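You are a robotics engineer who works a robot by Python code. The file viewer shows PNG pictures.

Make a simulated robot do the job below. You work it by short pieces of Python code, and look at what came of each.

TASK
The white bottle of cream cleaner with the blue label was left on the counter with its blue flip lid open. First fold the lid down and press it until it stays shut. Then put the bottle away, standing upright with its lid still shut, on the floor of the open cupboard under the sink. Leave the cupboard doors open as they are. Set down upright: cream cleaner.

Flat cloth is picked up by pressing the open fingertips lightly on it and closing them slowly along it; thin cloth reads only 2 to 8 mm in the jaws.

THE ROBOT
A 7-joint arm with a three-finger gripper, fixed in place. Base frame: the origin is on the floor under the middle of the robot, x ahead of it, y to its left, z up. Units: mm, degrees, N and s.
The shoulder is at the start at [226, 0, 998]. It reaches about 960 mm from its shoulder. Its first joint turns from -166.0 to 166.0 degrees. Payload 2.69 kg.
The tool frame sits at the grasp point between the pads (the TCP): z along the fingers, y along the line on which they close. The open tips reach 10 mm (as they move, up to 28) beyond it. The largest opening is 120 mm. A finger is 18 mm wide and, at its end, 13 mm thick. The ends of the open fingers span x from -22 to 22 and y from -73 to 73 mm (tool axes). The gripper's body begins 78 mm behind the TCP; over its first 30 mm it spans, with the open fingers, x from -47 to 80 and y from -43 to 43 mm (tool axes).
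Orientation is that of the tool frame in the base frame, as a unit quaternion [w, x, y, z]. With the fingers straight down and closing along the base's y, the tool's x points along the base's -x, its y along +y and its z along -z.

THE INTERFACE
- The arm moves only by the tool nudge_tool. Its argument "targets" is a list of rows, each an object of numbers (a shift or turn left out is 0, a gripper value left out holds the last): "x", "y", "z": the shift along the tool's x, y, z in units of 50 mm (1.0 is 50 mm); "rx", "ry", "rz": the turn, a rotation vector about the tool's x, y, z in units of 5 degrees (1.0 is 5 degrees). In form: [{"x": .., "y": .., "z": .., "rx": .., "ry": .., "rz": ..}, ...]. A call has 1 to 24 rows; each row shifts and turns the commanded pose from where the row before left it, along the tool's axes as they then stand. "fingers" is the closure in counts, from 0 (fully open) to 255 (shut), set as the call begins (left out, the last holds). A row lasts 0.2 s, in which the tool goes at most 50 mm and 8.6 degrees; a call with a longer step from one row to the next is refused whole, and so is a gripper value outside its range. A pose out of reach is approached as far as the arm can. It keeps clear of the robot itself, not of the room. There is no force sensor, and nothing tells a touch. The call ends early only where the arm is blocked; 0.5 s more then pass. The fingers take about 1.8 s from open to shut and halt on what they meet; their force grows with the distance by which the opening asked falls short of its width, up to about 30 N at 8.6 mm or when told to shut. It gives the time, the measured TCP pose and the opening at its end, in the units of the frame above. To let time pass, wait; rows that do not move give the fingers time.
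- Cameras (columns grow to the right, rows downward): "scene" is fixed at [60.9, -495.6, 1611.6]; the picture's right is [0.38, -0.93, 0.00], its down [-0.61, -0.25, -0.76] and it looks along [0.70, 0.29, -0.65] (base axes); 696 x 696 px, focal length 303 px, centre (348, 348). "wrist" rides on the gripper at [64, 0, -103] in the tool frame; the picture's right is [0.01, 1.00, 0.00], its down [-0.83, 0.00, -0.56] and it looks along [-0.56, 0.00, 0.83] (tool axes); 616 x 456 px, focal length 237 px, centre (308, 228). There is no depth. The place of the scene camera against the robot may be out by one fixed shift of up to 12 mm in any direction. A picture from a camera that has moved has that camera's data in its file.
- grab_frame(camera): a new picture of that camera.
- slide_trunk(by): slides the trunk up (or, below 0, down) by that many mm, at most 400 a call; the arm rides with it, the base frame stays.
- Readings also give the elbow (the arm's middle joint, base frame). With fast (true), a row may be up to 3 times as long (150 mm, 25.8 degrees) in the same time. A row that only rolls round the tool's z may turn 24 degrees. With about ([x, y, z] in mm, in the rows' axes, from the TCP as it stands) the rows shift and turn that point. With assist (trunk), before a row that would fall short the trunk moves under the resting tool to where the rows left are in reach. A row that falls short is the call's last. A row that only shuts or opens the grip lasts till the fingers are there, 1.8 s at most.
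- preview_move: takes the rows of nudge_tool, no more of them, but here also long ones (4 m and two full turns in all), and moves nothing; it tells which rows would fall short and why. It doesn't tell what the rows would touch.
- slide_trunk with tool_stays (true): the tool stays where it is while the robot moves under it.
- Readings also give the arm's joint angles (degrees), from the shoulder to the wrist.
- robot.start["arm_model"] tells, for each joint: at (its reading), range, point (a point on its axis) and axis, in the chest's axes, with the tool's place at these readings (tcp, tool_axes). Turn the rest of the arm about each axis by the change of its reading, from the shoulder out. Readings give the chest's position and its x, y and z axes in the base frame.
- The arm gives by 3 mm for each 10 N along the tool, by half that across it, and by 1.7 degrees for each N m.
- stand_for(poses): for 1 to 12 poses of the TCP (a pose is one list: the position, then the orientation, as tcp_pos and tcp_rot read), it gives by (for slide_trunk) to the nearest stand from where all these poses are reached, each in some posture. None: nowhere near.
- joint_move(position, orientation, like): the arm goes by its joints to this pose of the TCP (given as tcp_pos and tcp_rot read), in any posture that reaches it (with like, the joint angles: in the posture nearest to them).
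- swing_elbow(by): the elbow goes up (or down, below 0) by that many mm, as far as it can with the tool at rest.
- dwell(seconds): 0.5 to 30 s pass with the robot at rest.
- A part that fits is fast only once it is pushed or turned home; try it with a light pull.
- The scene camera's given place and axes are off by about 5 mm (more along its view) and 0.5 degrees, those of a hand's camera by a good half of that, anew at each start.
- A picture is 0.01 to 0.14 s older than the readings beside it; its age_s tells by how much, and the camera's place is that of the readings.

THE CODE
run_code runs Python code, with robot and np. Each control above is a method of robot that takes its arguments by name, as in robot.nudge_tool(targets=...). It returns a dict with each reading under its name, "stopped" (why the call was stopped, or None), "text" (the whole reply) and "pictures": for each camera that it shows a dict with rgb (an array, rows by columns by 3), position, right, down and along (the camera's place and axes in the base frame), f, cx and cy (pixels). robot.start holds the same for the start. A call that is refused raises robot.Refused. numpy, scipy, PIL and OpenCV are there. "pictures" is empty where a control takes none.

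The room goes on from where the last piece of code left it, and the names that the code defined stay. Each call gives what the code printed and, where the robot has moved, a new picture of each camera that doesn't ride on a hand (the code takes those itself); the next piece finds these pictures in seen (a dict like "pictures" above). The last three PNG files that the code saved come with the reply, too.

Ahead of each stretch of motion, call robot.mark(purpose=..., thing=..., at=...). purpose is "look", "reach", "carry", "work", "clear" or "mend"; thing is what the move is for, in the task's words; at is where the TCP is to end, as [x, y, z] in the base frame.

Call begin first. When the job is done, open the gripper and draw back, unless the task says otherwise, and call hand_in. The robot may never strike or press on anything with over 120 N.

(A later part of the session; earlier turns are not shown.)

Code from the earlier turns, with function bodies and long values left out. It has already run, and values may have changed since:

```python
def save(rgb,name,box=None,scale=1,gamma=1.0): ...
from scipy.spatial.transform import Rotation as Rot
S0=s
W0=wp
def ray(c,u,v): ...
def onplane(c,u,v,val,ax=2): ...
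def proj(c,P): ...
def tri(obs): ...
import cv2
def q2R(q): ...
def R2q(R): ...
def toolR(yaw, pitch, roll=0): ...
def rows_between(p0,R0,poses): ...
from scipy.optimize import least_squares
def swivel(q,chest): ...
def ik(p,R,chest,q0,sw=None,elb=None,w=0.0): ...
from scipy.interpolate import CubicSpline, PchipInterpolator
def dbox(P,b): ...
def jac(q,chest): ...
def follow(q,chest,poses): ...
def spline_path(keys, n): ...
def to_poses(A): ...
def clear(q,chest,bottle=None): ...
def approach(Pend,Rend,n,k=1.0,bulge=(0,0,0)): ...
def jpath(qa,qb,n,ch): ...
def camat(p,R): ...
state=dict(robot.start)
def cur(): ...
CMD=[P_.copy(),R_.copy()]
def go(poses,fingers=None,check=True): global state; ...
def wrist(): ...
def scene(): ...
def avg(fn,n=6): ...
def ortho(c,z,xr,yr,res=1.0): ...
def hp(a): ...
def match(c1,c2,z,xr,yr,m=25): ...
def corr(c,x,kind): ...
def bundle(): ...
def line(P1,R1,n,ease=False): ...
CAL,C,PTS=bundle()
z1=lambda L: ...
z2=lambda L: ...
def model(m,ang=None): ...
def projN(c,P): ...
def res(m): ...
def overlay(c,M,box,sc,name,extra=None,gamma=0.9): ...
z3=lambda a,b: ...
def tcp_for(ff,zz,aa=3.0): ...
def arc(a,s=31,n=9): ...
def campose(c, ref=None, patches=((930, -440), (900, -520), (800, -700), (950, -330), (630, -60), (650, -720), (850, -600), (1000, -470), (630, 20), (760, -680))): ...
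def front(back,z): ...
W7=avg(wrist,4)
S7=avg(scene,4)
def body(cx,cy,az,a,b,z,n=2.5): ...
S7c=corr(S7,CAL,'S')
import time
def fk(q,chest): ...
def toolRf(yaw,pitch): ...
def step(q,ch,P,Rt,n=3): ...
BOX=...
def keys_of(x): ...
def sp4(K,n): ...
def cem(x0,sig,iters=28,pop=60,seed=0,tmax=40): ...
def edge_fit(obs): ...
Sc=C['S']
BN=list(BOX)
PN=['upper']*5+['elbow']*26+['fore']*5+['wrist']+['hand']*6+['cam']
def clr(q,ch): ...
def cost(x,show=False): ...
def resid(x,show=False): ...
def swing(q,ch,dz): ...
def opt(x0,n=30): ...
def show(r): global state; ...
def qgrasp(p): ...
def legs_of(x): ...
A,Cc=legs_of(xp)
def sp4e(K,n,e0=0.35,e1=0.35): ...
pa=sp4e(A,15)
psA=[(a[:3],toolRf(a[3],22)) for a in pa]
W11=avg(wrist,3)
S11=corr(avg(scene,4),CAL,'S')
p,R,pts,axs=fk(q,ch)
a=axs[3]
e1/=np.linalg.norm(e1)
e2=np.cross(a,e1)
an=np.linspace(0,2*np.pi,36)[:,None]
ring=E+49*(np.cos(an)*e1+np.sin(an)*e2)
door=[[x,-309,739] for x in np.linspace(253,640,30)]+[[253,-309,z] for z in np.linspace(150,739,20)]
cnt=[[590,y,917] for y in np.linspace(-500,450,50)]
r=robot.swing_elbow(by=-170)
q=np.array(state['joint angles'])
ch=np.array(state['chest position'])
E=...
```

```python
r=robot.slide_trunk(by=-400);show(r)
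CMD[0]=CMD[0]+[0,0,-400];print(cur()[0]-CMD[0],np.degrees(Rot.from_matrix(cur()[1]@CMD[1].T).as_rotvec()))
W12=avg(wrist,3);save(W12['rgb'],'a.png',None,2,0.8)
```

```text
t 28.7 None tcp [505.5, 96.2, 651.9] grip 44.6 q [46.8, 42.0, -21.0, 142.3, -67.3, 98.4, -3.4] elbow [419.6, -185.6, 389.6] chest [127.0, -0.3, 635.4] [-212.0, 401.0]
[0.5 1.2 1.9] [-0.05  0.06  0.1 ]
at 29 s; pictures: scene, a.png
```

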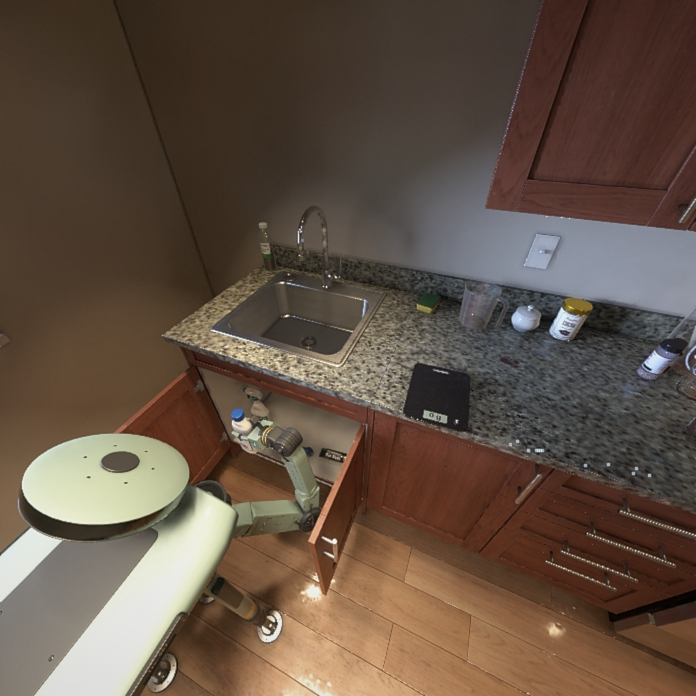

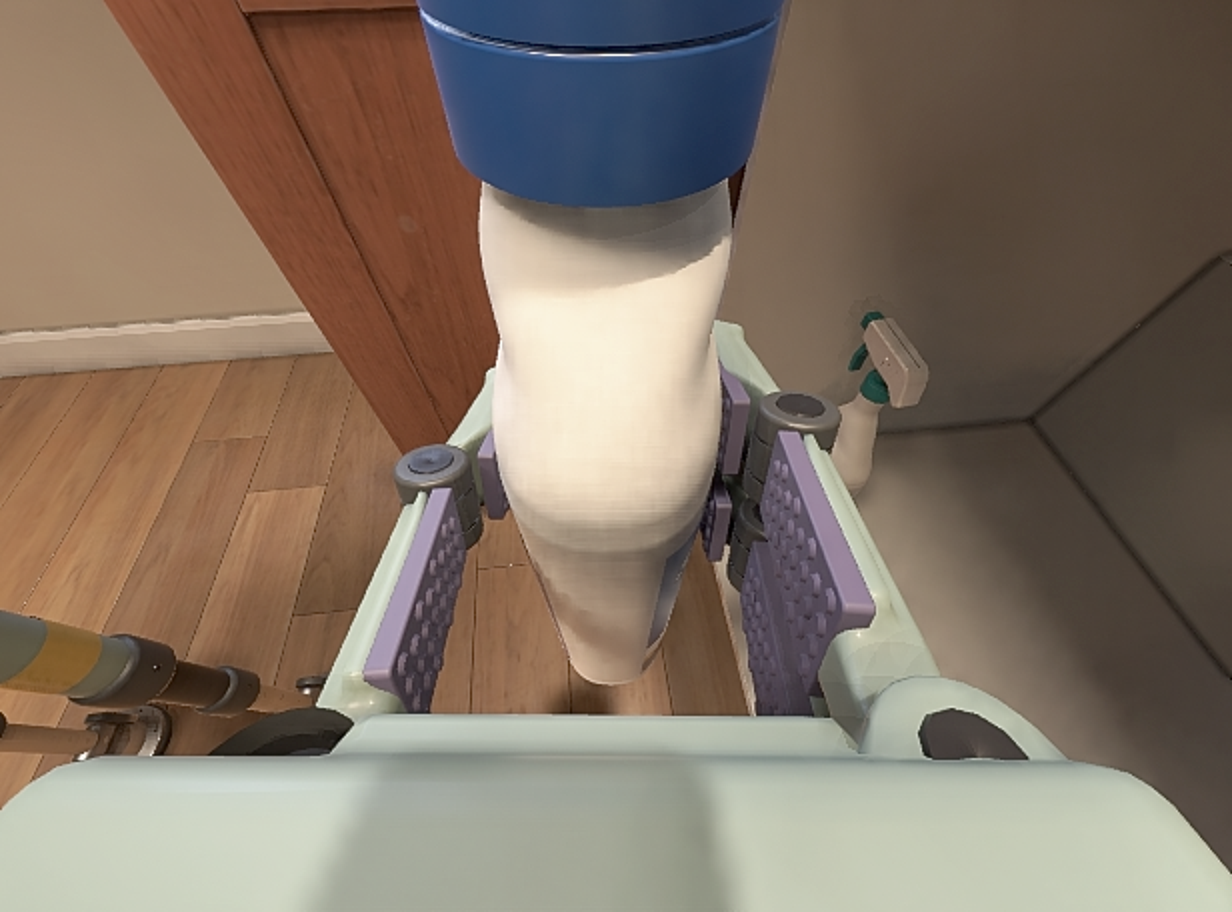

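```python
C['W12']=corr(W12,CAL,'W');C['W11']=corr(W11,CAL,'W')
def darkline(c,p0,p1,n=10,hw=3.5):
    g=cv2.GaussianBlur(cv2.cvtColor(c['rgb'],cv2.COLOR_RGB2GRAY).astype(np.float32),(0,0),0.6)
    p0,p1=np.array(p0,float),np.array(p1,float);d=(p1-p0)/np.linalg.norm(p1-p0);nn=np.array([-d[1],d[0]]);out=[]
    from scipy.ndimage import map_coordinates
    for t in np.linspace(0,1,n):
        ss=np.linspace(-hw,hw,57);prof=0
        for k in (-1.5,0,1.5):
            P=p0+(p1-p0)*t+d*k+ss[:,None]*nn;prof=prof+map_coordinates(g,[P[:,1]-.5,P[:,0]-.5],order=3)
        prof=prof-np.linspace(prof[0],prof[-1],57);out.append(p0+(p1-p0)*t+ss[prof.argmin()]*nn)
    return np.array(out)
LL=[(C['W12'],darkline(W12,(445,216.5),(508,210.5))),(C['W0'],darkline(W0,(200+995/5,100+175/5),(200+965/5,100+310/5),6,2.5)),(C['W7'],darkline(W7,(60+325/5,280+115/5),(60+278/5,280+205/5),6,2.5)),(S7c,darkline(S7,(190+270/6,355+495/6),(190+350/6,355+390/6),6,2.5))]
def linefit(LL,axis,x0):
    def f(x):
        r=[]
        for c,U in LL:
            A_,B_=([650,x[0],x[1]],[1150,x[0],x[1]]) if axis==0 else ([x[0],0,x[1]],[x[0],400,x[1]])
            a=proj(c,A_);b_=proj(c,B_);d=(b_-a)/np.linalg.norm(b_-a);r+=list(d[0]*(U[:,1]-a[1])-d[1]*(U[:,0]-a[0]))
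        return r
    s=least_squares(f,x0,loss='soft_l1');return s.x,s.fun.round(1)
print(linefit(LL,0,[418,160]))
print('back corner',onplane(C['W12'],516,210,160))
print('brush end',tri([(C['W0'],200+758/5,100+232/5),(C['W7'],60+525/5,280+177/5),(Sc,230+325/8,400+338/8),(C['W11'],713/2,647/2)]))
Kc=np.array([[*CMD[0],83],[560,108,560,76],[630,120,435,66],[700,130,362,58],[770,137,335,54],[820,140,308,52]])
pc=sp4e(Kc,16);q=np.array(state['joint angles']);ch=np.array(state['chest position'])
for a in pc:
    q=step(q,ch,a[:3],toolRf(a[3],22));D,Db,bd,E=clr(q,ch);k=np.unravel_index(D.argmin(),D.shape);print(a.round(0),q.round(0),E.round(0),round(D.min()),PN[k[0]],BN[k[1]],'| bottle',round(Db.min()),BN[Db.argmin()],'| body',round(bd))
psC=[(a[:3],toolRf(a[3],22)) for a in pc]
print(robot.preview_move(targets=rows_between(CMD[0],CMD[1],psC+[(np.array([820,140,270.]),psC[-1][1])]))['text'])
```

```text
(array([414.14, 162.23]), array([ 0.5,  0.7,  0.6,  0.6,  0.9,  1. ,  0.9,  1. ,  1.1,  0.7,  0. ,
       -0.2, -0.3, -0.4, -0.5, -0.4, -1.4, -1.4, -1.1, -1.1, -1.1, -1.2,
        0.1, -0.3, -0.4, -0.9, -0.4, -0.4]))
back corner [1212.32  411.92  160.  ]
brush end (array([713.8 , 214.94, 177.31]), [array([-0.78,  0.03]), array([0.28, 0.5 ]), array([ 0.19, -0.41]), array([-0.42, -1.26])])
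[511.  97. 640.  82.] [ 47.  39. -22. 143. -69.  99.  -5.] [ 410. -177.  378.] 62 elbow doorR | bottle 62 apron | body 113
[525. 100. 618.  81.] [ 47.  35. -24. 143. -74. 100.  -8.] [ 396. -161.  359.] 67 wrist apron | bottle 52 apron | body 120
[543. 104. 589.  78.] [ 47.  29. -26. 143. -81. 101. -13.] [ 378. -139.  338.] 68 wrist apron | bottle 58 apron | body 130
[560. 108. 560.  76.] [ 47.  24. -29. 142. -87. 102. -18.] [ 358. -117.  319.] 76 upper legR | bottle 79 apron | body 142
[576. 111. 530.  74.] [ 47.  18. -30. 141. -93. 103. -23.] [337. -93. 304.] 75 upper legR | bottle 108 apron | body 156
[592. 114. 500.  71.] [ 48.  13. -32. 140. -99. 102. -29.] [316. -70. 292.] 76 upper legR | bottle 138 apron | body 174
[608. 116. 470.  69.] [  48.    9.  -33.  138. -105.  101.  -35.] [297. -49. 284.] 76 upper legR | bottle 154 brush | body 194
[625. 119. 442.  67.] [  47.    5.  -34.  135. -110.   99.  -40.] [282. -31. 279.] 76 elbow legR | bottle 121 brush | body 217
[645. 122. 415.  64.] [  47.    3.  -34.  132. -114.   95.  -44.] [272. -19. 277.] 74 elbow legR | bottle 91 brush | body 241
[667. 126. 389.  61.] [  46.    1.  -35.  128. -118.   91.  -47.] [266. -12. 276.] 74 elbow legR | bottle 64 brush | body 266
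[692. 129. 367.  59.] [  45.    1.  -36.  124. -120.   85.  -49.] [268. -12. 276.] 75 elbow legR | bottle 42 brush | body 285
[721. 132. 352.  57.] [  44.    4.  -37.  119. -122.   80.  -49.] [279. -20. 278.] 78 upper legR | bottle 27 brush | body 302
[754. 136. 341.  55.] [  42.    8.  -38.  114. -122.   74.  -48.] [298. -34. 282.] 78 upper legR | bottle 16 brush | body 315
[786. 138. 327.  53.] [  40.   11.  -39.  107. -122.   69.  -48.] [317. -46. 288.] 79 upper legR | bottle 2 brush | body 325
[809. 140. 314.  52.] [  38.   14.  -39.  102. -121.   65.  -49.] [332. -53. 293.] 80 upper legR | bottle 0 brush | body 332
[820. 140. 308.  52.] [  37.   16.  -39.  100. -120.   63.  -50.] [339. -57. 296.] 81 upper legR | bottle 0 brush | body 333
every row is in reach
at 29 s; pictures: scene
```

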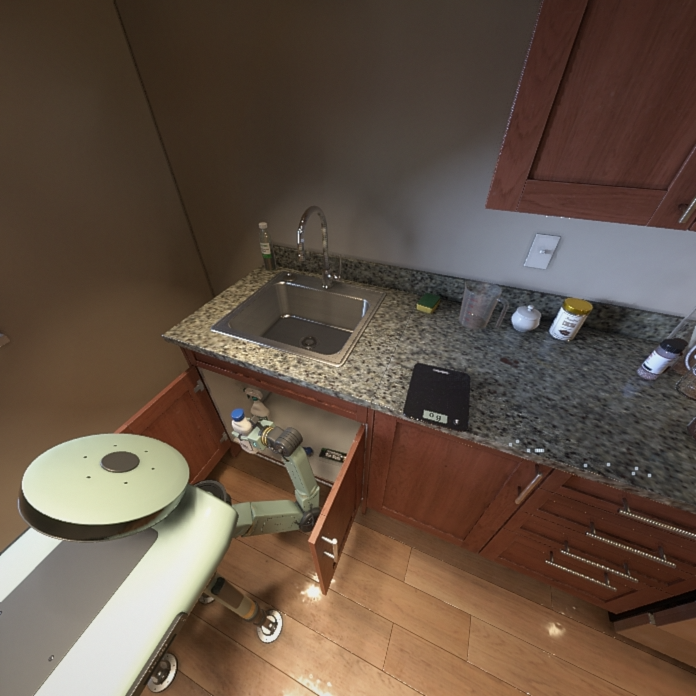

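```python
Kc=np.array([[*CMD[0],83],[560,108,560,76],[630,120,440,66],[700,130,370,58],[770,137,346,54],[802,139,332,52.5],[816,140,312,52]])
pc=sp4e(Kc,16);psC=[(a[:3],toolRf(a[3],22)) for a in pc];print(pc[-6:].round(0))
r=go(psC)
W13=avg(wrist,4);C['W13']=corr(W13,CAL,'W');save(W13['rgb'],'a.png',None,2,0.8)
S13=avg(scene,4);save(S13['rgb'],'b.png',(190,355,380,520),6,0.7)
```

```text
[[694. 129. 373.  58.]
 [724. 133. 360.  56.]
 [757. 136. 351.  55.]
 [790. 138. 339.  53.]
 [810. 140. 323.  52.]
 [816. 140. 312.  52.]]
t 30.9 stopped stopped in row 1: the arm was blocked; the commanded pose is now the measured one tcp [506.5  98.  649.3] err [-309.5  -42.   337.3] rot err [ 0.01  0.2  31.19] grip 44.6 
 q [64.9, 49.2, -39.5, 142.4, -62.6, 84.7, -10.0] elbow [369.5, -252.4, 422.7] chest [127.0, -0.3, 635.8]
at 31 s; pictures: scene, a.png, b.png
```

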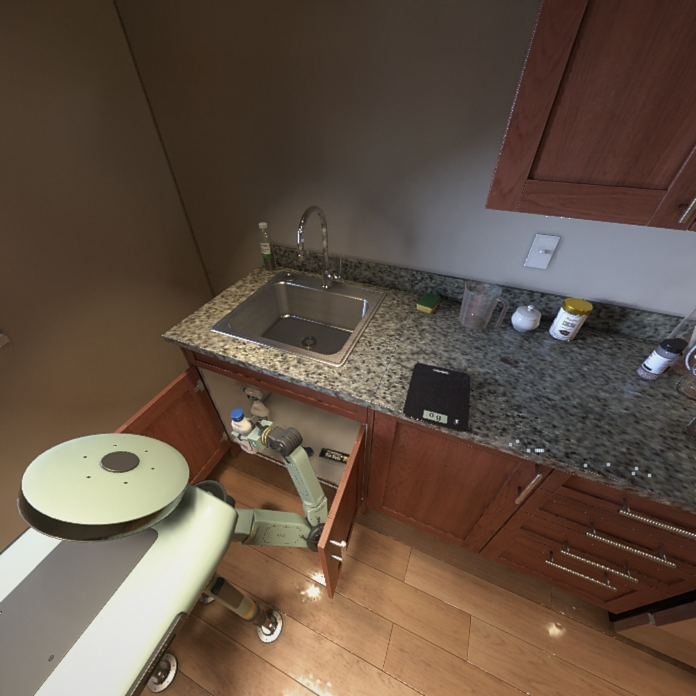

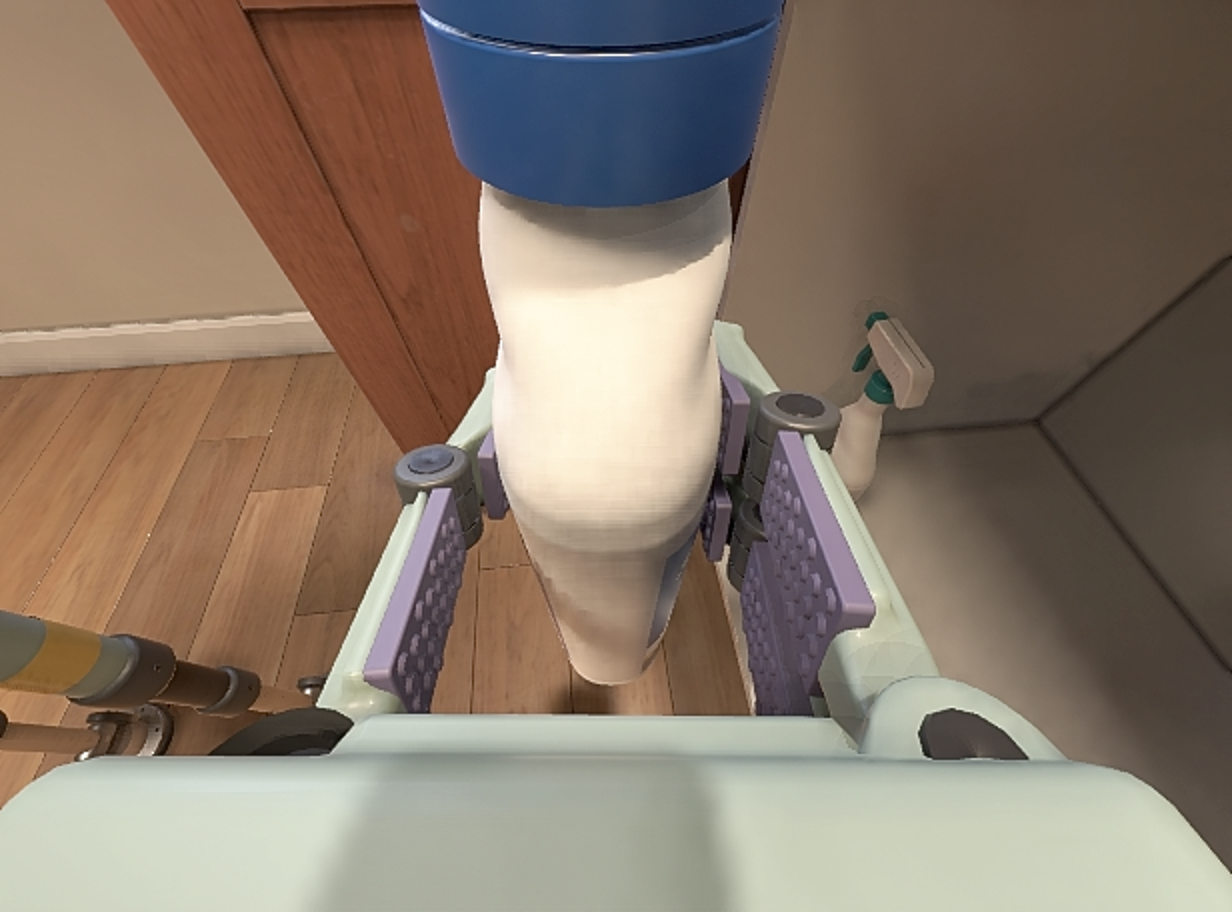

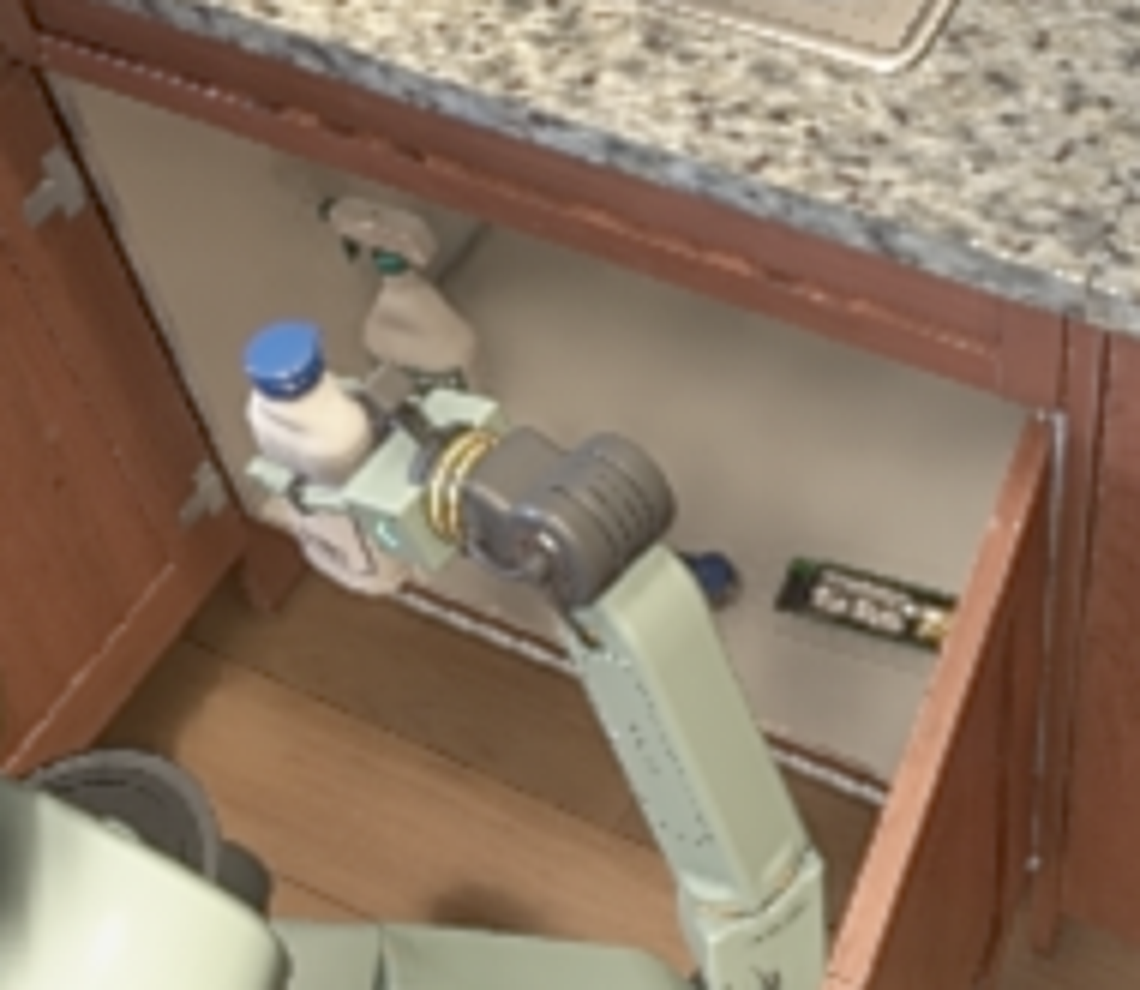

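```python
print(state['text'])
CMD[0],CMD[1]=cur()
save(np.hstack([S11['rgb'][415:605,270:385],S13['rgb'][415:605,270:385]]),'a.png',None,6,0.7)
q=np.array(state['joint angles']);ch=np.array(state['chest position']);print(swivel(q,ch),clr(q,ch)[0][:,2].min())
```

```text
time: 30.9
tcp_pos: [506.5, 98.0, 649.3]
tcp_rot: [-0.372, 0.621, 0.55, 0.417]
grip_width: 44.6
joint angles: [64.9, 49.2, -39.5, 142.4, -62.6, 84.7, -10.0]
elbow: [369.5, -252.4, 422.7]
joints allow a turn about the tool's z of: [250.0, -170.0]
trunk travel left (down, up): [-213.0, 400.0]
chest position: [127.0, -0.3, 635.8]
chest axes: [[1.0, 0.0, -0.0004], [0.0, 1.0, -0.0001], [0.0004, 0.0001, 1.0]]
stopped in row 1: the arm was blocked; the commanded pose is now the measured one
-30.82673818688073 -2.0
at 31 s; pictures: a.png
```

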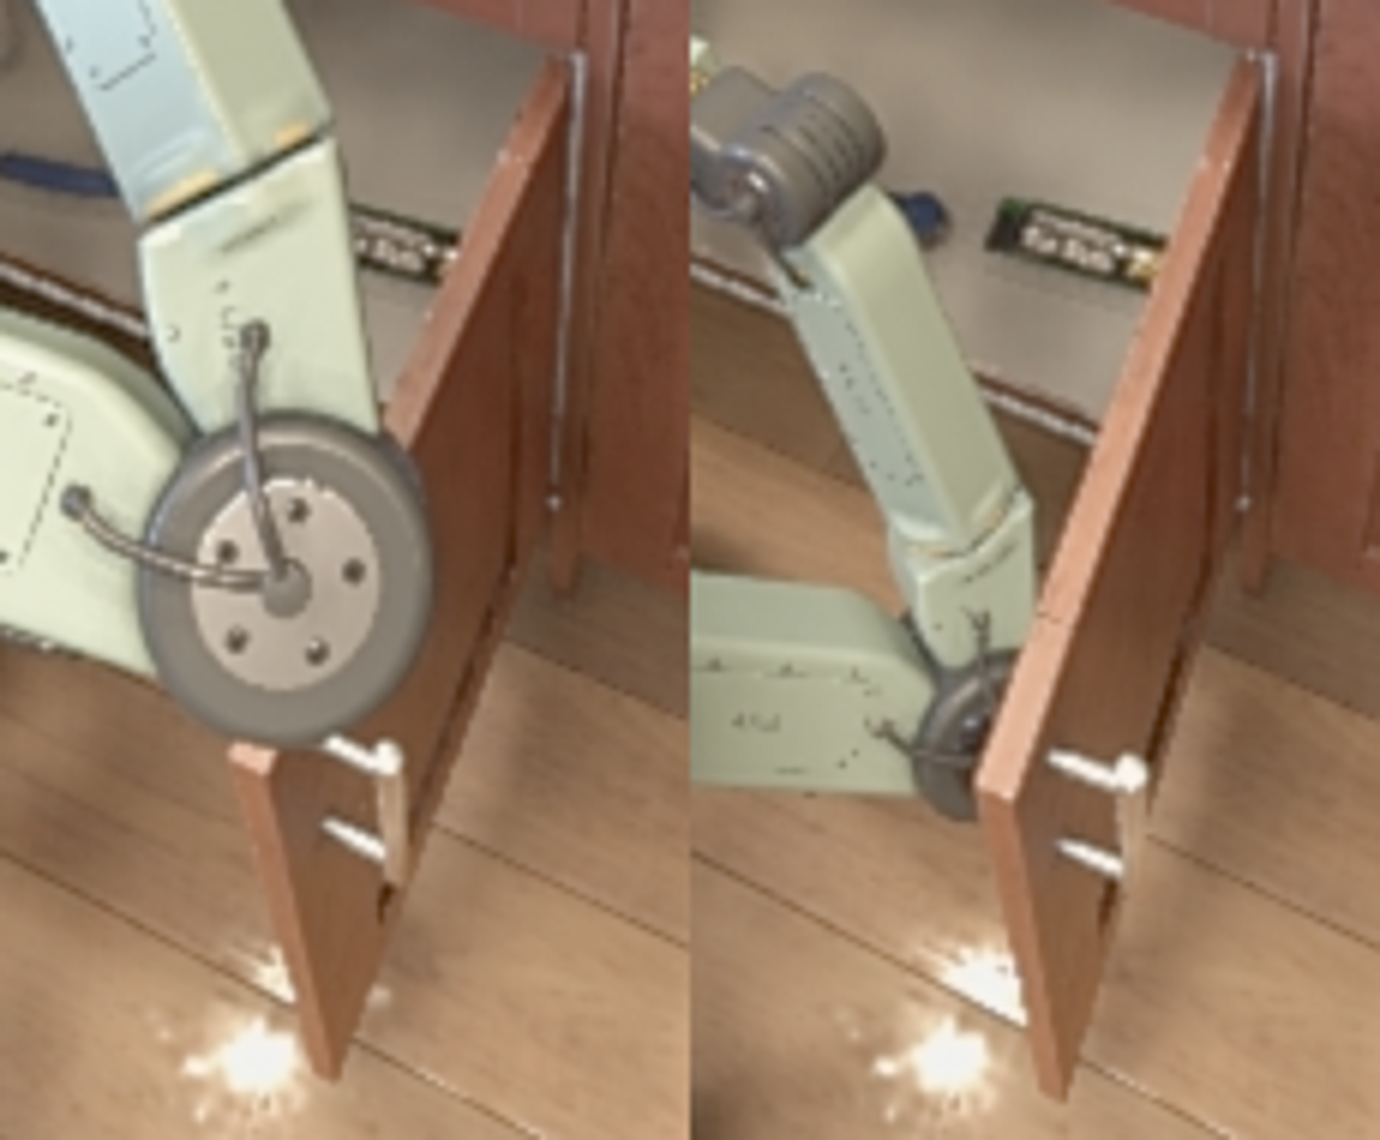

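```python
a=onplane(Sc,270+232/6,415+752/6,737);b_=onplane(Sc,270+(976-690)/6,415+785/6,737);print(a,b_,np.degrees(np.arctan2(a[1]-b_[1],380)))
q=np.array(state['joint angles']);ch=np.array(state['chest position'])
print('model offset',fk(q,ch)[0]-cur()[0])
# which limits bind here? (previews only)
for nm,d in (('same',[0,0,0]),('in3',[-3,0,0]),('in8',[-8,0,0]),('in15',[-15,0,0]),('in25',[-25,0,0]),('down40',[0,0,-40]),('down80',[0,0,-80])):
    P=CMD[0]+d;print(nm,step(q,ch,P,CMD[1],6).round(1),robot.preview_move(targets=rows_between(CMD[0],CMD[1],[(P,CMD[1])]))['text'])
def jline(qa,qb,n=10):
    for t in np.linspace(0,1,n+1):
        qq=qa+(qb-qa)*t;p,R,pts,_=fk(qq,ch);up=R@toolRf(0,22).T@[0,0,1];D,Db,bd,E=clr(qq,ch);k=np.unravel_index(D.argmin(),D.shape)
        print('  ',p.round(0),'tilt %.1f'%np.degrees(np.arccos(min(1,up[2]))),'E',E.round(0),round(D.min()),PN[k[0]],BN[k[1]],'| bottle',round(Db.min()),BN[Db.argmin()],'| body',round(bd))
BOX['brush']=([703,-20,160],[762,230,203]);BOX['bags']=([735,-250,160],[805,-55,190])
BN=list(BOX);LO=np.array([BOX[k][0] for k in BN]);HI=np.array([BOX[k][1] for k in BN])
q1,e=ik(np.array([690,150,400.]),toolRf(35,22),ch,np.array([47,5,-34,130,-115,70,-45.]),-10);print(q1,e);jline(q,q1)
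q2,e=ik(np.array([816,150,320.]),toolRf(15,22),ch,q1,-10);print(q2,e);jline(q1,q2)
print('direct');jline(q,q2)
```

```text
[ 255.53 -309.16  737.  ] [ 253.37 -335.58  737.  ] 3.975951152461378
model offset [-0.05 -0.27  0.8 ]
same [ 65.   49.1 -39.6 142.5 -62.8  84.7  -9.9] every row is in reach
in3 [ 65.2  49.  -39.5 143.  -62.5  84.7  -9.6] every row is in reach
in8 [ 65.6  48.9 -39.2 143.7 -62.1  84.7  -9.2] every row is in reach
in15 [ 66.1  48.6 -38.8 144.7 -61.5  84.7  -8.5] every row is in reach
in25 [ 66.9  48.3 -38.3 146.2 -60.5  84.6  -7.6] every row is in reach
down40 [ 68.1  41.  -44.4 144.5 -66.9  88.5 -14.3] every row is in reach
down80 [ 71.9  32.2 -49.7 145.5 -71.6  93.4 -19.6] every row is in reach
[ -61.21  -11.26   52.07  138.49 -150.26   64.99  -14.56] 0.00020125895673376277
   [506.  98. 650.] tilt 0.2 E [ 370. -254.  421.] -2 elbow doorR | bottle 67 apron | body 97
   [532. 119. 683.] tilt 10.9 E [ 405. -202.  394.] 37 elbow doorR | bottle 41 apron | body 118
   [557. 134. 707.] tilt 20.1 E [ 422. -146.  369.] 27 hand apron | bottle 16 apron | body 134
   [586. 143. 715.] tilt 27.2 E [422. -92. 345.] 7 hand apron | bottle 0 apron | body 147
   [616. 152. 705.] tilt 31.8 E [406. -45. 324.] 1 hand apron | bottle 0 apron | body 159
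   [645. 161. 674.] tilt 33.5 E [377.  -9. 307.] -2 cam apron | bottle 0 apron | body 172
   [668. 172. 625.] tilt 32.1 E [340.  12. 293.] 34 cam apron | bottle 13 apron | body 184
   [682. 180. 564.] tilt 27.8 E [302.  16. 282.] 83 cam apron | bottle 74 apron | body 196
   [687. 180. 499.] tilt 20.7 E [266.   4. 276.] 80 upper legR | bottle 84 spray | body 206
   [688. 170. 442.] tilt 11.3 E [240. -21. 275.] 49 elbow legR | bottle 91 spray | body 215
   [690. 150. 400.] tilt 0.0 E [228. -57. 279.] 31 elbow legR | bottle 77 brush | body 222
[  53.47    6.07  -64.99  113.04 -164.     47.13   -7.09] 34.81095327399423
   [690. 150. 400.] tilt 0.0 E [228. -57. 279.] 31 elbow legR | bottle 77 brush | body 222
   [698. 155. 384.] tilt 3.2 E [223. -40. 276.] 27 elbow legR | bottle 61 brush | body 238
   [709. 161. 374.] tilt 5.7 E [223. -25. 275.] 34 elbow legR | bottle 51 brush | body 253
   [722. 167. 368.] tilt 7.6 E [228. -12. 274.] 47 elbow legR | bottle 45 brush | body 266
   [737. 172. 365.] tilt 8.8 E [235.  -1. 274.] 59 elbow legR | bottle 42 brush | body 277
   [752. 174. 364.] tilt 9.4 E [245.   5. 275.] 71 elbow legR | bottle 41 brush | body 284
   [769. 173. 362.] tilt 9.2 E [256.   7. 275.] 78 elbow legL | bottle 39 brush | body 292
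   [785. 169. 359.] tilt 8.4 E [267.   5. 276.] 81 upper legR | bottle 36 brush | body 301
   [799. 162. 351.] tilt 7.0 E [276.  -2. 277.] 81 upper legR | bottle 28 brush | body 307
   [811. 151. 338.] tilt 5.0 E [282. -12. 278.] 80 upper legR | bottle 16 brush | body 315
   [819. 137. 318.] tilt 2.5 E [284. -24. 279.] 78 upper legR | bottle 15 brush | body 324
direct
   [506.  98. 650.] tilt 0.2 E [ 370. -254.  421.] -2 elbow doorR | bottle 67 apron | body 97
   [563.  97. 646.] tilt 5.6 E [ 369. -234.  399.] 3 elbow doorR | bottle 10 apron | body 122
   [617.  93. 632.] tilt 10.1 E [ 365. -214.  379.] 3 cam apron | bottle 6 apron | body 149
   [668.  88. 610.] tilt 13.3 E [ 361. -192.  360.] 15 cam apron | bottle 28 apron | body 175
   [713.  84. 579.] tilt 15.2 E [ 354. -169.  342.] 47 cam apron | bottle 59 apron | body 202
   [751.  82. 541.] tilt 15.9 E [ 346. -146.  327.] 70 upper legR | bottle 97 apron | body 227
   [781.  83. 498.] tilt 15.3 E [ 337. -122.  313.] 72 upper legR | bottle 140 apron | body 252
   [803.  88. 452.] tilt 13.5 E [326. -97. 302.] 73 upper legR | bottle 129 brush | body 274
   [816.  98. 405.] tilt 10.7 E [313. -73. 292.] 75 upper legR | bottle 83 brush | body 293
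   [822. 114. 360.] tilt 6.9 E [299. -48. 285.] 77 upper legR | bottle 41 brush | body 309
   [819. 137. 318.] tilt 2.5 E [284. -24. 279.] 78 upper legR | bottle 15 brush | body 324
at 31 s; pictures: scene
```

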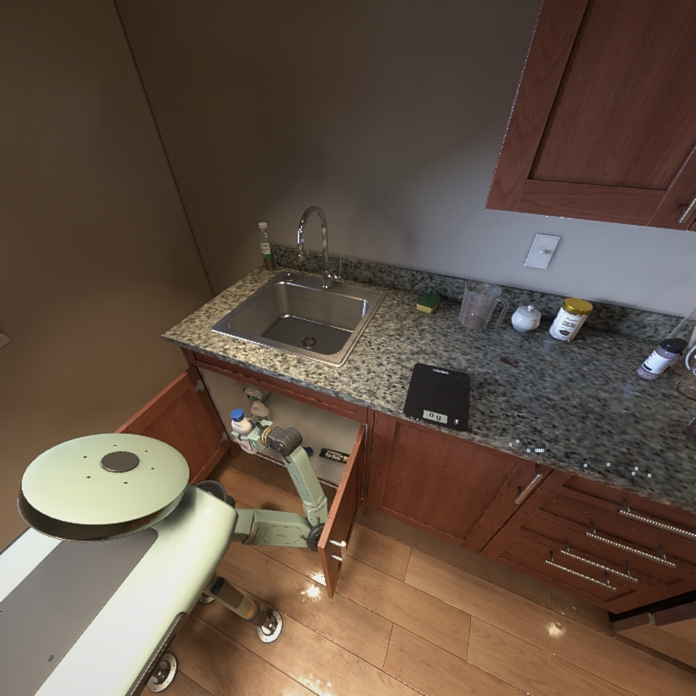

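```python
BOX['doorR']=([253,-360,120],[640,-312,739]);BN=list(BOX);LO=np.array([BOX[k][0] for k in BN]);HI=np.array([BOX[k][1] for k in BN])
qS=np.array(state['joint angles']);UPT=toolRf(0,22).T@[0,0,1]
def solve_pose(q,P,yaw,n=6):
    return step(q,ch,np.array(P,float),toolRf(yaw,22),n)
def circle_door(qq):
    p,R,pts,_=fk(qq,ch);S,E,W=pts[1],pts[3],pts[5];n=(W-S)/np.linalg.norm(W-S);c=S+n*((E-S)@n);r=np.linalg.norm(E-c)
    return c[1]-r*np.sqrt(1-n[1]**2)
def res2(x,show=False):
    qa,qb=x[:7],x[7:14];r=[]
    pa,Ra,_,_=fk(qa,ch);pb,Rb,_,_=fk(qb,ch)
    r+=list((Ra@UPT)[:2]*600)+list((Rb@UPT)[:2]*3000)+[(pb[0]-822)*3,(pb[1]-165)*1,(pb[2]-330)*3,max(0,-225-circle_door(qb))*2]
    for s_,(u,v) in enumerate(((qS,qa),(qa,qb))):
        for t in np.linspace(0,1,11)[1:]:
            qq=u+(v-u)*t;p,R,pts,_=fk(qq,ch);D,Db,bd,E=clr(qq,ch)
            dd=D[:,2].min();D[:,2]=999
            r+=[max(0,(min(70,150*t) if s_==0 else 70)-dd),max(0,55-D.min()),max(0,(45 if (s_==0 or t<0.75) else 25)-Db.min()),*((R@UPT)[:2]*60)]
            r+=list(2*np.maximum(0,[qq[3]-143,abs(qq[5])-98,14-qq[1],abs(qq[4])-140,25-qq[5]]))
    r+=list((qa-qS)*0.05)+list((qb-qa)*0.05)
    return np.array(r)
x0=np.r_[solve_pose(np.array([55,18,-45,138,-95,90,-28.]),[610,130,500],65),solve_pose(np.array([60,22,-65,112,-135,50,-30.]),[822,165,330],22)]
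s2=least_squares(res2,x0,max_nfev=60);qa,qb=s2.x[:7],s2.x[7:]
for qq in (qa,qb):
    p,R,_,_=fk(qq,ch);print(qq.round(1),p.round(1),'yaw',np.degrees(np.arctan2(R[1,2],R[0,2])).round(1),'sw',round(swivel(qq,ch)),'circle',circle_door(qq).round(0))
jline(qS,qa);print();jline(qa,qb)
```

```text
[  50.2   12.9  -45.2  143.4 -106.6   96.4  -25.1] [582.7 170.5 501. ] yaw 71.7 sw -9 circle -347.0
[  39.8   14.4  -54.7  107.8 -145.7   50.7  -20.7] [824.9 191.5 328.9] yaw 37.3 sw -13 circle -239.0
   [506.  98. 650.] tilt 0.2 E [ 370. -254.  421.] -2 elbow doorR | bottle 67 apron | body 97
   [519. 102. 638.] tilt 1.1 E [ 371. -237.  403.] 4 elbow doorR | bottle 54 apron | body 107
   [531. 107. 626.] tilt 2.1 E [ 370. -219.  386.] 22 elbow doorR | bottle 44 apron | body 118
   [542. 112. 612.] tilt 2.8 E [ 367. -201.  370.] 41 elbow doorR | bottle 40 apron | body 127
   [552. 119. 598.] tilt 3.3 E [ 364. -182.  355.] 60 elbow doorR | bottle 45 apron | body 135
   [561. 126. 583.] tilt 3.4 E [ 359. -163.  341.] 66 cam apron | bottle 56 apron | body 140
   [569. 133. 568.] tilt 3.2 E [ 352. -143.  328.] 71 cam apron | bottle 70 apron | body 146
   [575. 142. 552.] tilt 2.8 E [ 344. -124.  317.] 73 upper legR | bottle 86 apron | body 151
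   [579. 151. 535.] tilt 2.1 E [ 335. -104.  307.] 74 upper legR | bottle 103 apron | body 156
   [582. 160. 518.] tilt 1.1 E [325. -84. 298.] 75 upper legR | bottle 120 apron | body 162
   [583. 171. 501.] tilt 0.2 E [313. -65. 290.] 76 upper legR | bottle 137 apron | body 166

   [583. 171. 501.] tilt 0.2 E [313. -65. 290.] 76 upper legR | bottle 137 apron | body 166
   [614. 175. 493.] tilt 2.2 E [315. -63. 291.] 77 upper legR | bottle 145 apron | body 189
   [645. 178. 482.] tilt 4.0 E [317. -62. 291.] 77 upper legR | bottle 118 spray | body 212
   [674. 181. 468.] tilt 5.3 E [318. -60. 291.] 77 upper legR | bottle 93 spray | body 234
   [702. 183. 452.] tilt 6.1 E [320. -58. 291.] 78 upper legR | bottle 72 spray | body 251
   [728. 185. 434.] tilt 6.3 E [322. -57. 291.] 78 upper legR | bottle 55 spray | body 267
   [752. 186. 415.] tilt 6.0 E [323. -55. 291.] 79 upper legR | bottle 45 spray | body 282
   [774. 187. 394.] tilt 5.2 E [325. -53. 292.] 79 upper legR | bottle 41 spray | body 294
   [793. 189. 373.] tilt 3.9 E [326. -52. 292.] 80 upper legR | bottle 39 spray | body 306
   [810. 190. 351.] tilt 2.2 E [328. -50. 292.] 80 upper legR | bottle 29 brush | body 317
   [825. 192. 329.] tilt 0.0 E [329. -48. 292.] 75 hand spray | bottle 22 brush | body 325
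at 31 s; pictures: none, as the robot has not moved
```

```python
P1=np.array([585,165,503.]);R1=toolRf(70,22)
qa,e=ik(P1,R1,ch,qa,-13);print(qa.round(1),e);jline(qS,qa,5)
robot.mark(purpose='mend',thing='cream cleaner: elbow off the cupboard door, on into the cupboard',at=[float(v) for v in P1])
try:
    r=robot.joint_move(position=[float(v) for v in P1],orientation=[float(v) for v in R2q(R1)],like=[float(v) for v in qa]);show(r);CMD[0],CMD[1]=P1,R1
    print(r['text'].split('\n')[-1])
except robot.Refused as ex: print('refused',ex)
W14=avg(wrist,4);C['W14']=corr(W14,CAL,'W');save(W14['rgb'],'a.png',None,2,0.8)
S14=avg(scene,4);save(np.hstack([S0['rgb'][415:605,270:385],S14['rgb'][415:605,270:385]]),'b.png',None,6,0.7)
```

```text
[  60.8   15.6  -55.9  144.  -106.    92.6  -23.2] 1.7633907393408643e-05
   [506.  98. 650.] tilt 0.2 E [ 370. -254.  421.] -2 elbow doorR | bottle 67 apron | body 97
   [532. 105. 621.] tilt 1.1 E [ 363. -226.  388.] 15 elbow doorR | bottle 45 apron | body 116
   [552. 115. 591.] tilt 1.6 E [ 353. -194.  358.] 48 elbow doorR | bottle 52 apron | body 133
   [568. 129. 560.] tilt 1.5 E [ 341. -161.  332.] 67 upper legR | bottle 78 apron | body 144
   [579. 146. 531.] tilt 1.0 E [ 326. -125.  311.] 70 upper legR | bottle 107 apron | body 154
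   [585. 165. 503.] tilt 0.0 E [309. -87. 294.] 72 upper legR | bottle 135 apron | body 162
t 33.0 the arm was blocked; the commanded pose is now the measured one tcp [534.4, 126.0, 625.9] grip 44.6 q [65.8, 48.6, -49.0, 142.7, -71.8, 79.3, -10.6] elbow [365.0, -247.2, 417.6] chest [125.6, 0.5, 637.4] [-215.0, 398.0]
stopped: the arm was blocked; the commanded pose is now the measured one
at 33 s; pictures: scene, a.png, b.png
```

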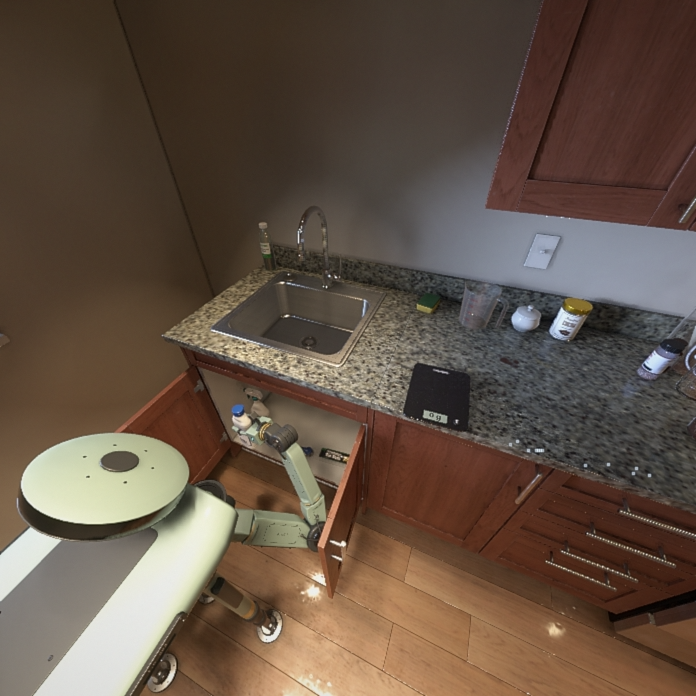

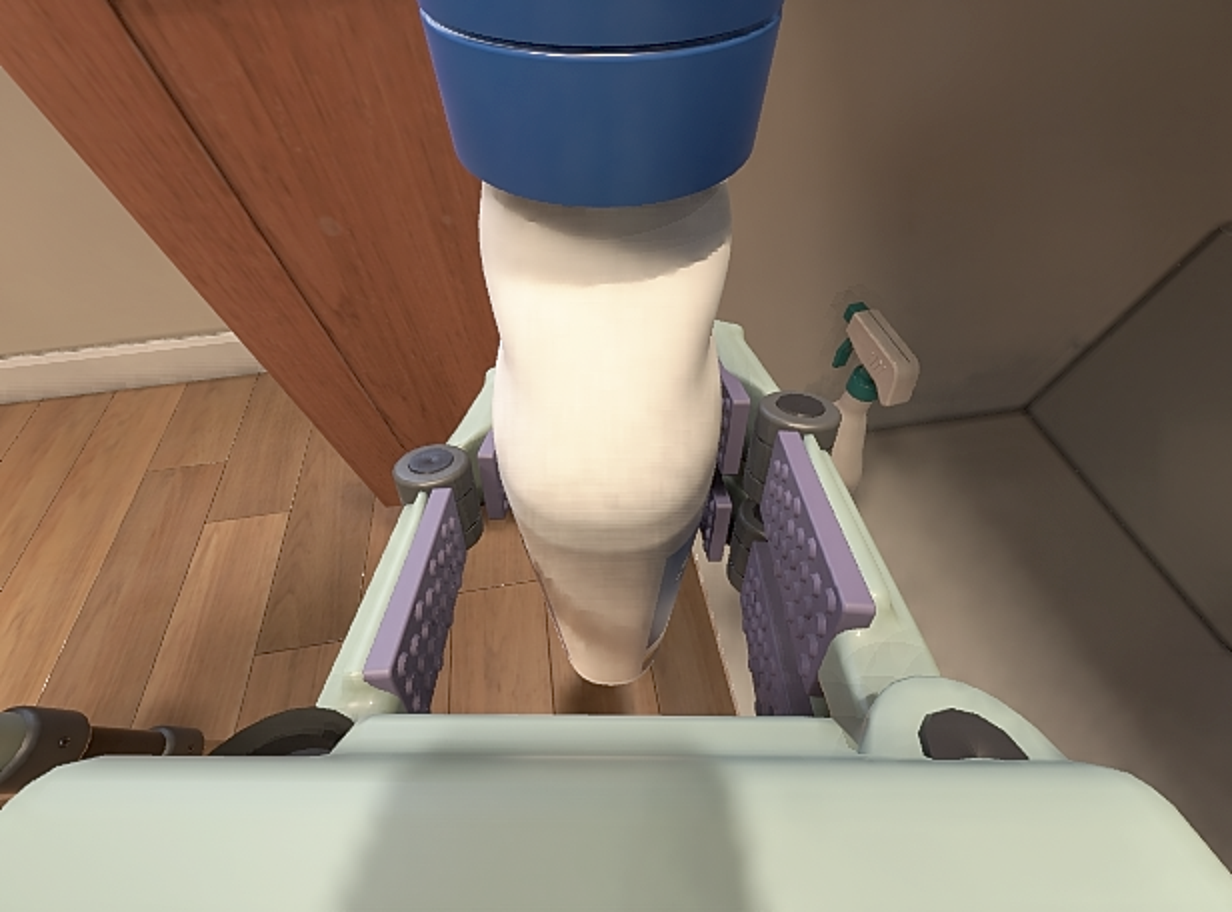

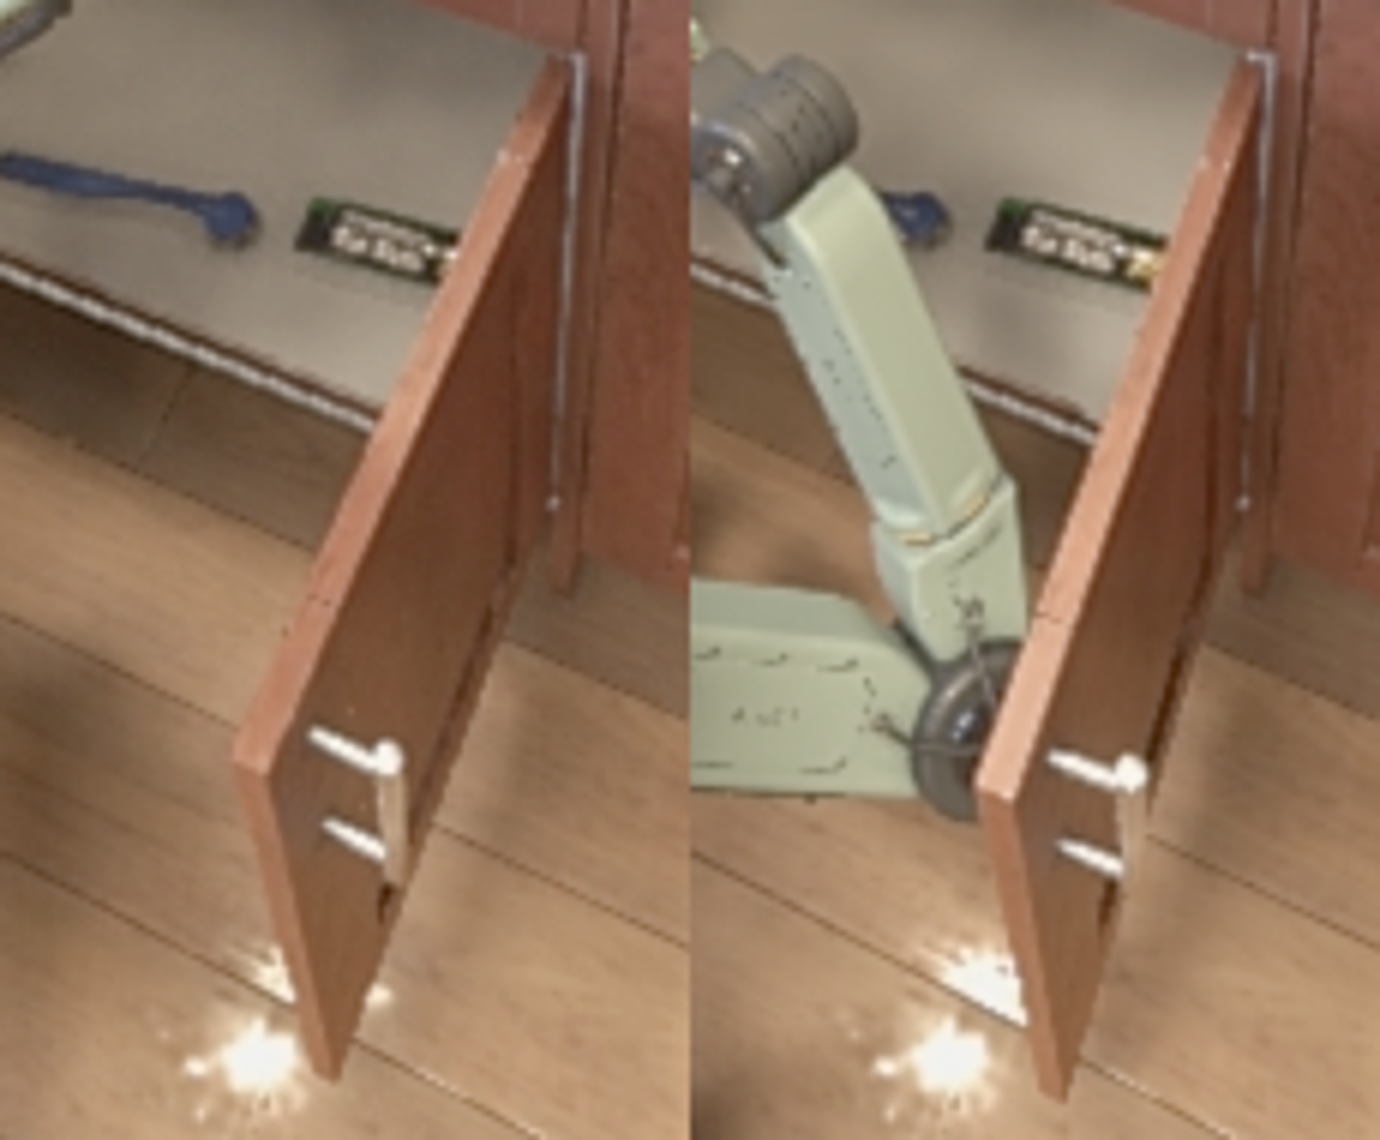

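```python
print(state['text'])
CMD[0],CMD[1]=cur()
qN=np.array(state['joint angles']);dq=qN-qS;print(dq)
p,R=cur();print('yaw',np.degrees(np.arctan2(R[1,2],R[0,2])),'up',R@UPT)
qq=qa.copy()
for sw in (-13,-20,-25,-30,-35,-40,-45,-50,-60,-70,-80,-90):
    qq,e=ik(P1,R1,ch,qq,sw);d=qq-qS;t=d@dq/(d@d);print(sw,qq.round(0),round(e,1),'t %.2f'%t,'resid',(dq-t*d).round(1),fk(qq,ch)[2][3].round(0))
qq=qa.copy()
for sw in (-8,-4,0,5,10,20):
    qq,e=ik(P1,R1,ch,qq,sw);d=qq-qS;t=d@dq/(d@d);print(sw,qq.round(0),round(e,1),'t %.2f'%t,'resid',(dq-t*d).round(1),fk(qq,ch)[2][3].round(0))
```

```text
time: 33.0
tcp_pos: [534.4, 126.0, 625.9]
tcp_rot: [-0.367, 0.635, 0.531, 0.424]
grip_width: 44.6
joint angles: [65.8, 48.6, -49.0, 142.7, -71.8, 79.3, -10.6]
elbow: [365.0, -247.2, 417.6]
trunk travel left (down, up): [-215.0, 398.0]
chest position: [125.6, 0.5, 637.4]
chest axes: [[1.0, 0.0, -0.0004], [0.0, 1.0, -0.0001], [0.0004, 0.0001, 1.0]]
stopped: the arm was blocked; the commanded pose is now the measured one
[ 0.9 -0.6 -9.5  0.3 -9.2 -5.4 -0.6]
yaw 80.78140939737965 up [ 0.01 -0.01  1.  ]
-13 [  61.   16.  -56.  144. -106.   93.  -23.] 0.0 t 0.15 resid [ 1.5  4.5 -7.   0.1 -2.6 -6.6  1.4] [309. -87. 294.]
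-20 [  71.   21.  -67.  144. -104.   86.  -22.] 0.0 t 0.19 resid [-0.2  4.8 -4.1 -0.  -1.2 -5.7  1.6] [ 305. -126.  306.]
-25 [  75.   26.  -73.  144. -102.   81.  -20.] 0.0 t 0.21 resid [-1.2  4.3 -2.5 -0.  -0.8 -4.7  1.6] [ 303. -152.  317.]
-30 [  77.   31.  -77.  144. -101.   77.  -19.] 0.0 t 0.22 resid [-1.9  3.5 -1.3 -0.1 -0.7 -3.7  1.5] [ 302. -178.  330.]
-35 [  79.   35.  -80.  144. -100.   72.  -19.] 0.0 t 0.23 resid [-2.3  2.6 -0.4 -0.1 -0.8 -2.6  1.3] [ 301. -203.  345.]
-40 [ 81.  40. -82. 144. -98.  67. -18.] 0.0 t 0.22 resid [-2.6  1.5  0.1 -0.1 -1.1 -1.5  1.1] [ 300. -226.  363.]
-45 [ 81.  45. -84. 144. -97.  63. -17.] 0.0 t 0.22 resid [-2.7  0.4  0.3 -0.1 -1.6 -0.6  0.9] [ 300. -247.  382.]
-50 [ 82.  49. -86. 144. -96.  58. -16.] 0.0 t 0.21 resid [-2.7 -0.6  0.3 -0.  -2.2  0.2  0.7] [ 301. -267.  403.]
-60 [ 82.  59. -90. 144. -94.  49. -15.] 0.0 t 0.19 resid [-2.3 -2.4 -0.2 -0.  -3.4  1.3  0.4] [ 303. -301.  450.]
-70 [ 82.  68. -93. 144. -91.  39. -15.] 0.0 t 0.16 resid [-1.8 -3.7 -1.   0.  -4.7  1.9  0.2] [ 308. -326.  501.]
-80 [ 81.  78. -95. 144. -87.  30. -15.] 0.0 t 0.13 resid [-1.3 -4.4 -2.   0.1 -5.9  2.   0.1] [ 314. -342.  557.]
-90 [ 80.  87. -98. 144. -83.  20. -17.] 0.0 t 0.11 resid [-0.8 -4.8 -2.9  0.1 -7.   1.8  0.2] [ 322. -348.  613.]
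-8 [  48.   12.  -41.  144. -108.   97.  -25.] 0.0 t 0.09 resid [ 2.5  2.9 -9.3  0.1 -5.  -6.6  0.8] [312. -59. 289.]
-4 [  31.   10.  -24.  144. -109.  101.  -26.] 0.0 t 0.03 resid [  2.1   0.7 -10.    0.2  -7.6  -5.9  -0.1] [315. -36. 287.]
0 [   8.    9.    0.  144. -111.  104.  -27.] 0.0 t -0.01 resid [ 0.6 -0.8 -9.3  0.3 -9.5 -5.3 -0.7] [318. -13. 286.]
5 [ -20.   10.   29.  144. -113.  109.  -29.] 0.0 t -0.02 resid [ -0.9  -1.4  -8.    0.3 -10.3  -4.9  -1. ] [322.  16. 287.]
10 [ -38.   13.   48.  144. -115.  113.  -31.] 0.0 t -0.02 resid [ -1.6  -1.5  -7.4   0.3 -10.5  -4.7  -1.1] [327.  44. 291.]
20 [ -52.   16.   63.  144. -118.  115.  -34.] 7.0 t -0.02 resid [ -1.8  -1.4  -7.1   0.3 -10.5  -4.7  -1.2] [323.  70. 294.]
at 33 s; pictures: none, as the robot has not moved
```

```python
def pv(poses): 
    try: return robot.preview_move(targets=rows_between(CMD[0],CMD[1],[(np.array(p,float),R) for p,R in poses]))['text']
    except robot.Refused as ex: return 'REFUSED '+str(ex)
t0=time.time()
for y in (0,-80,-140,-200,-260):
  for z in (150,280):
    Rp=toolRf(175,55) 
    ps=[([560,200,500],toolRf(90,30)),([520,100,300],toolRf(130,50)),([450,y,z],Rp)]+[([x,y,z],Rp) for x in (400,350,300,250,200,150,100)]
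    print(y,z,pv(ps)[:170])
print(time.time()-t0)
```

```text
0 150 would fall short: row 6, 7, 8, 9, 10 (row 6: the arm would meet the robot's body; short by 41.0 mm and 0.0 degrees; no clear posture reaches the last pose from here; with
0 280 would fall short: row 6, 7, 8, 9, 10 (row 6: the arm would meet the robot's body; short by 41.0 mm and 0.0 degrees; no clear posture reaches the last pose from here; with
-80 150 would fall short: row 6, 7, 8, 9, 10 (row 6: the arm would meet the robot's body; short by 37.0 mm and 0.0 degrees; no clear posture reaches the last pose from here; with
-80 280 would fall short: row 6, 7, 8, 9, 10 (row 6: the arm would meet the robot's body; short by 37.0 mm and 0.0 degrees; no clear posture reaches the last pose from here; with
-140 150 would fall short: row 6, 7, 8, 9, 10 (row 6: the arm would meet the robot's body; short by 22.0 mm and 0.0 degrees; no clear posture reaches the last pose from here; with
-140 280 would fall short: row 6, 7, 8, 9, 10 (row 6: the arm would meet the robot's body; short by 22.0 mm and 0.0 degrees; no clear posture reaches the last pose from here; with
-200 150 would fall short: row 7, 8, 9, 10 (row 7: the arm would meet the robot's body; short by 45.0 mm and 0.0 degrees; no clear posture reaches the last pose from here; with as
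-200 280 would fall short: row 7, 8, 9, 10 (row 7: the arm would meet the robot's body; short by 45.0 mm and 0.0 degrees; no clear posture reaches the last pose from here; with as
-260 150 would fall short: row 8, 9, 10 (row 8: the arm would meet the robot's body; short by 47.0 mm and 0.0 degrees; no clear posture reaches the last pose from here; with assis
-260 280 would fall short: row 7, 8, 9, 10 (row 7: the arm would meet the robot's body; short by 9.0 mm and 0.0 degrees; no clear posture reaches the last pose from here; with ass
5.644607305526733
at 33 s; pictures: scene
```

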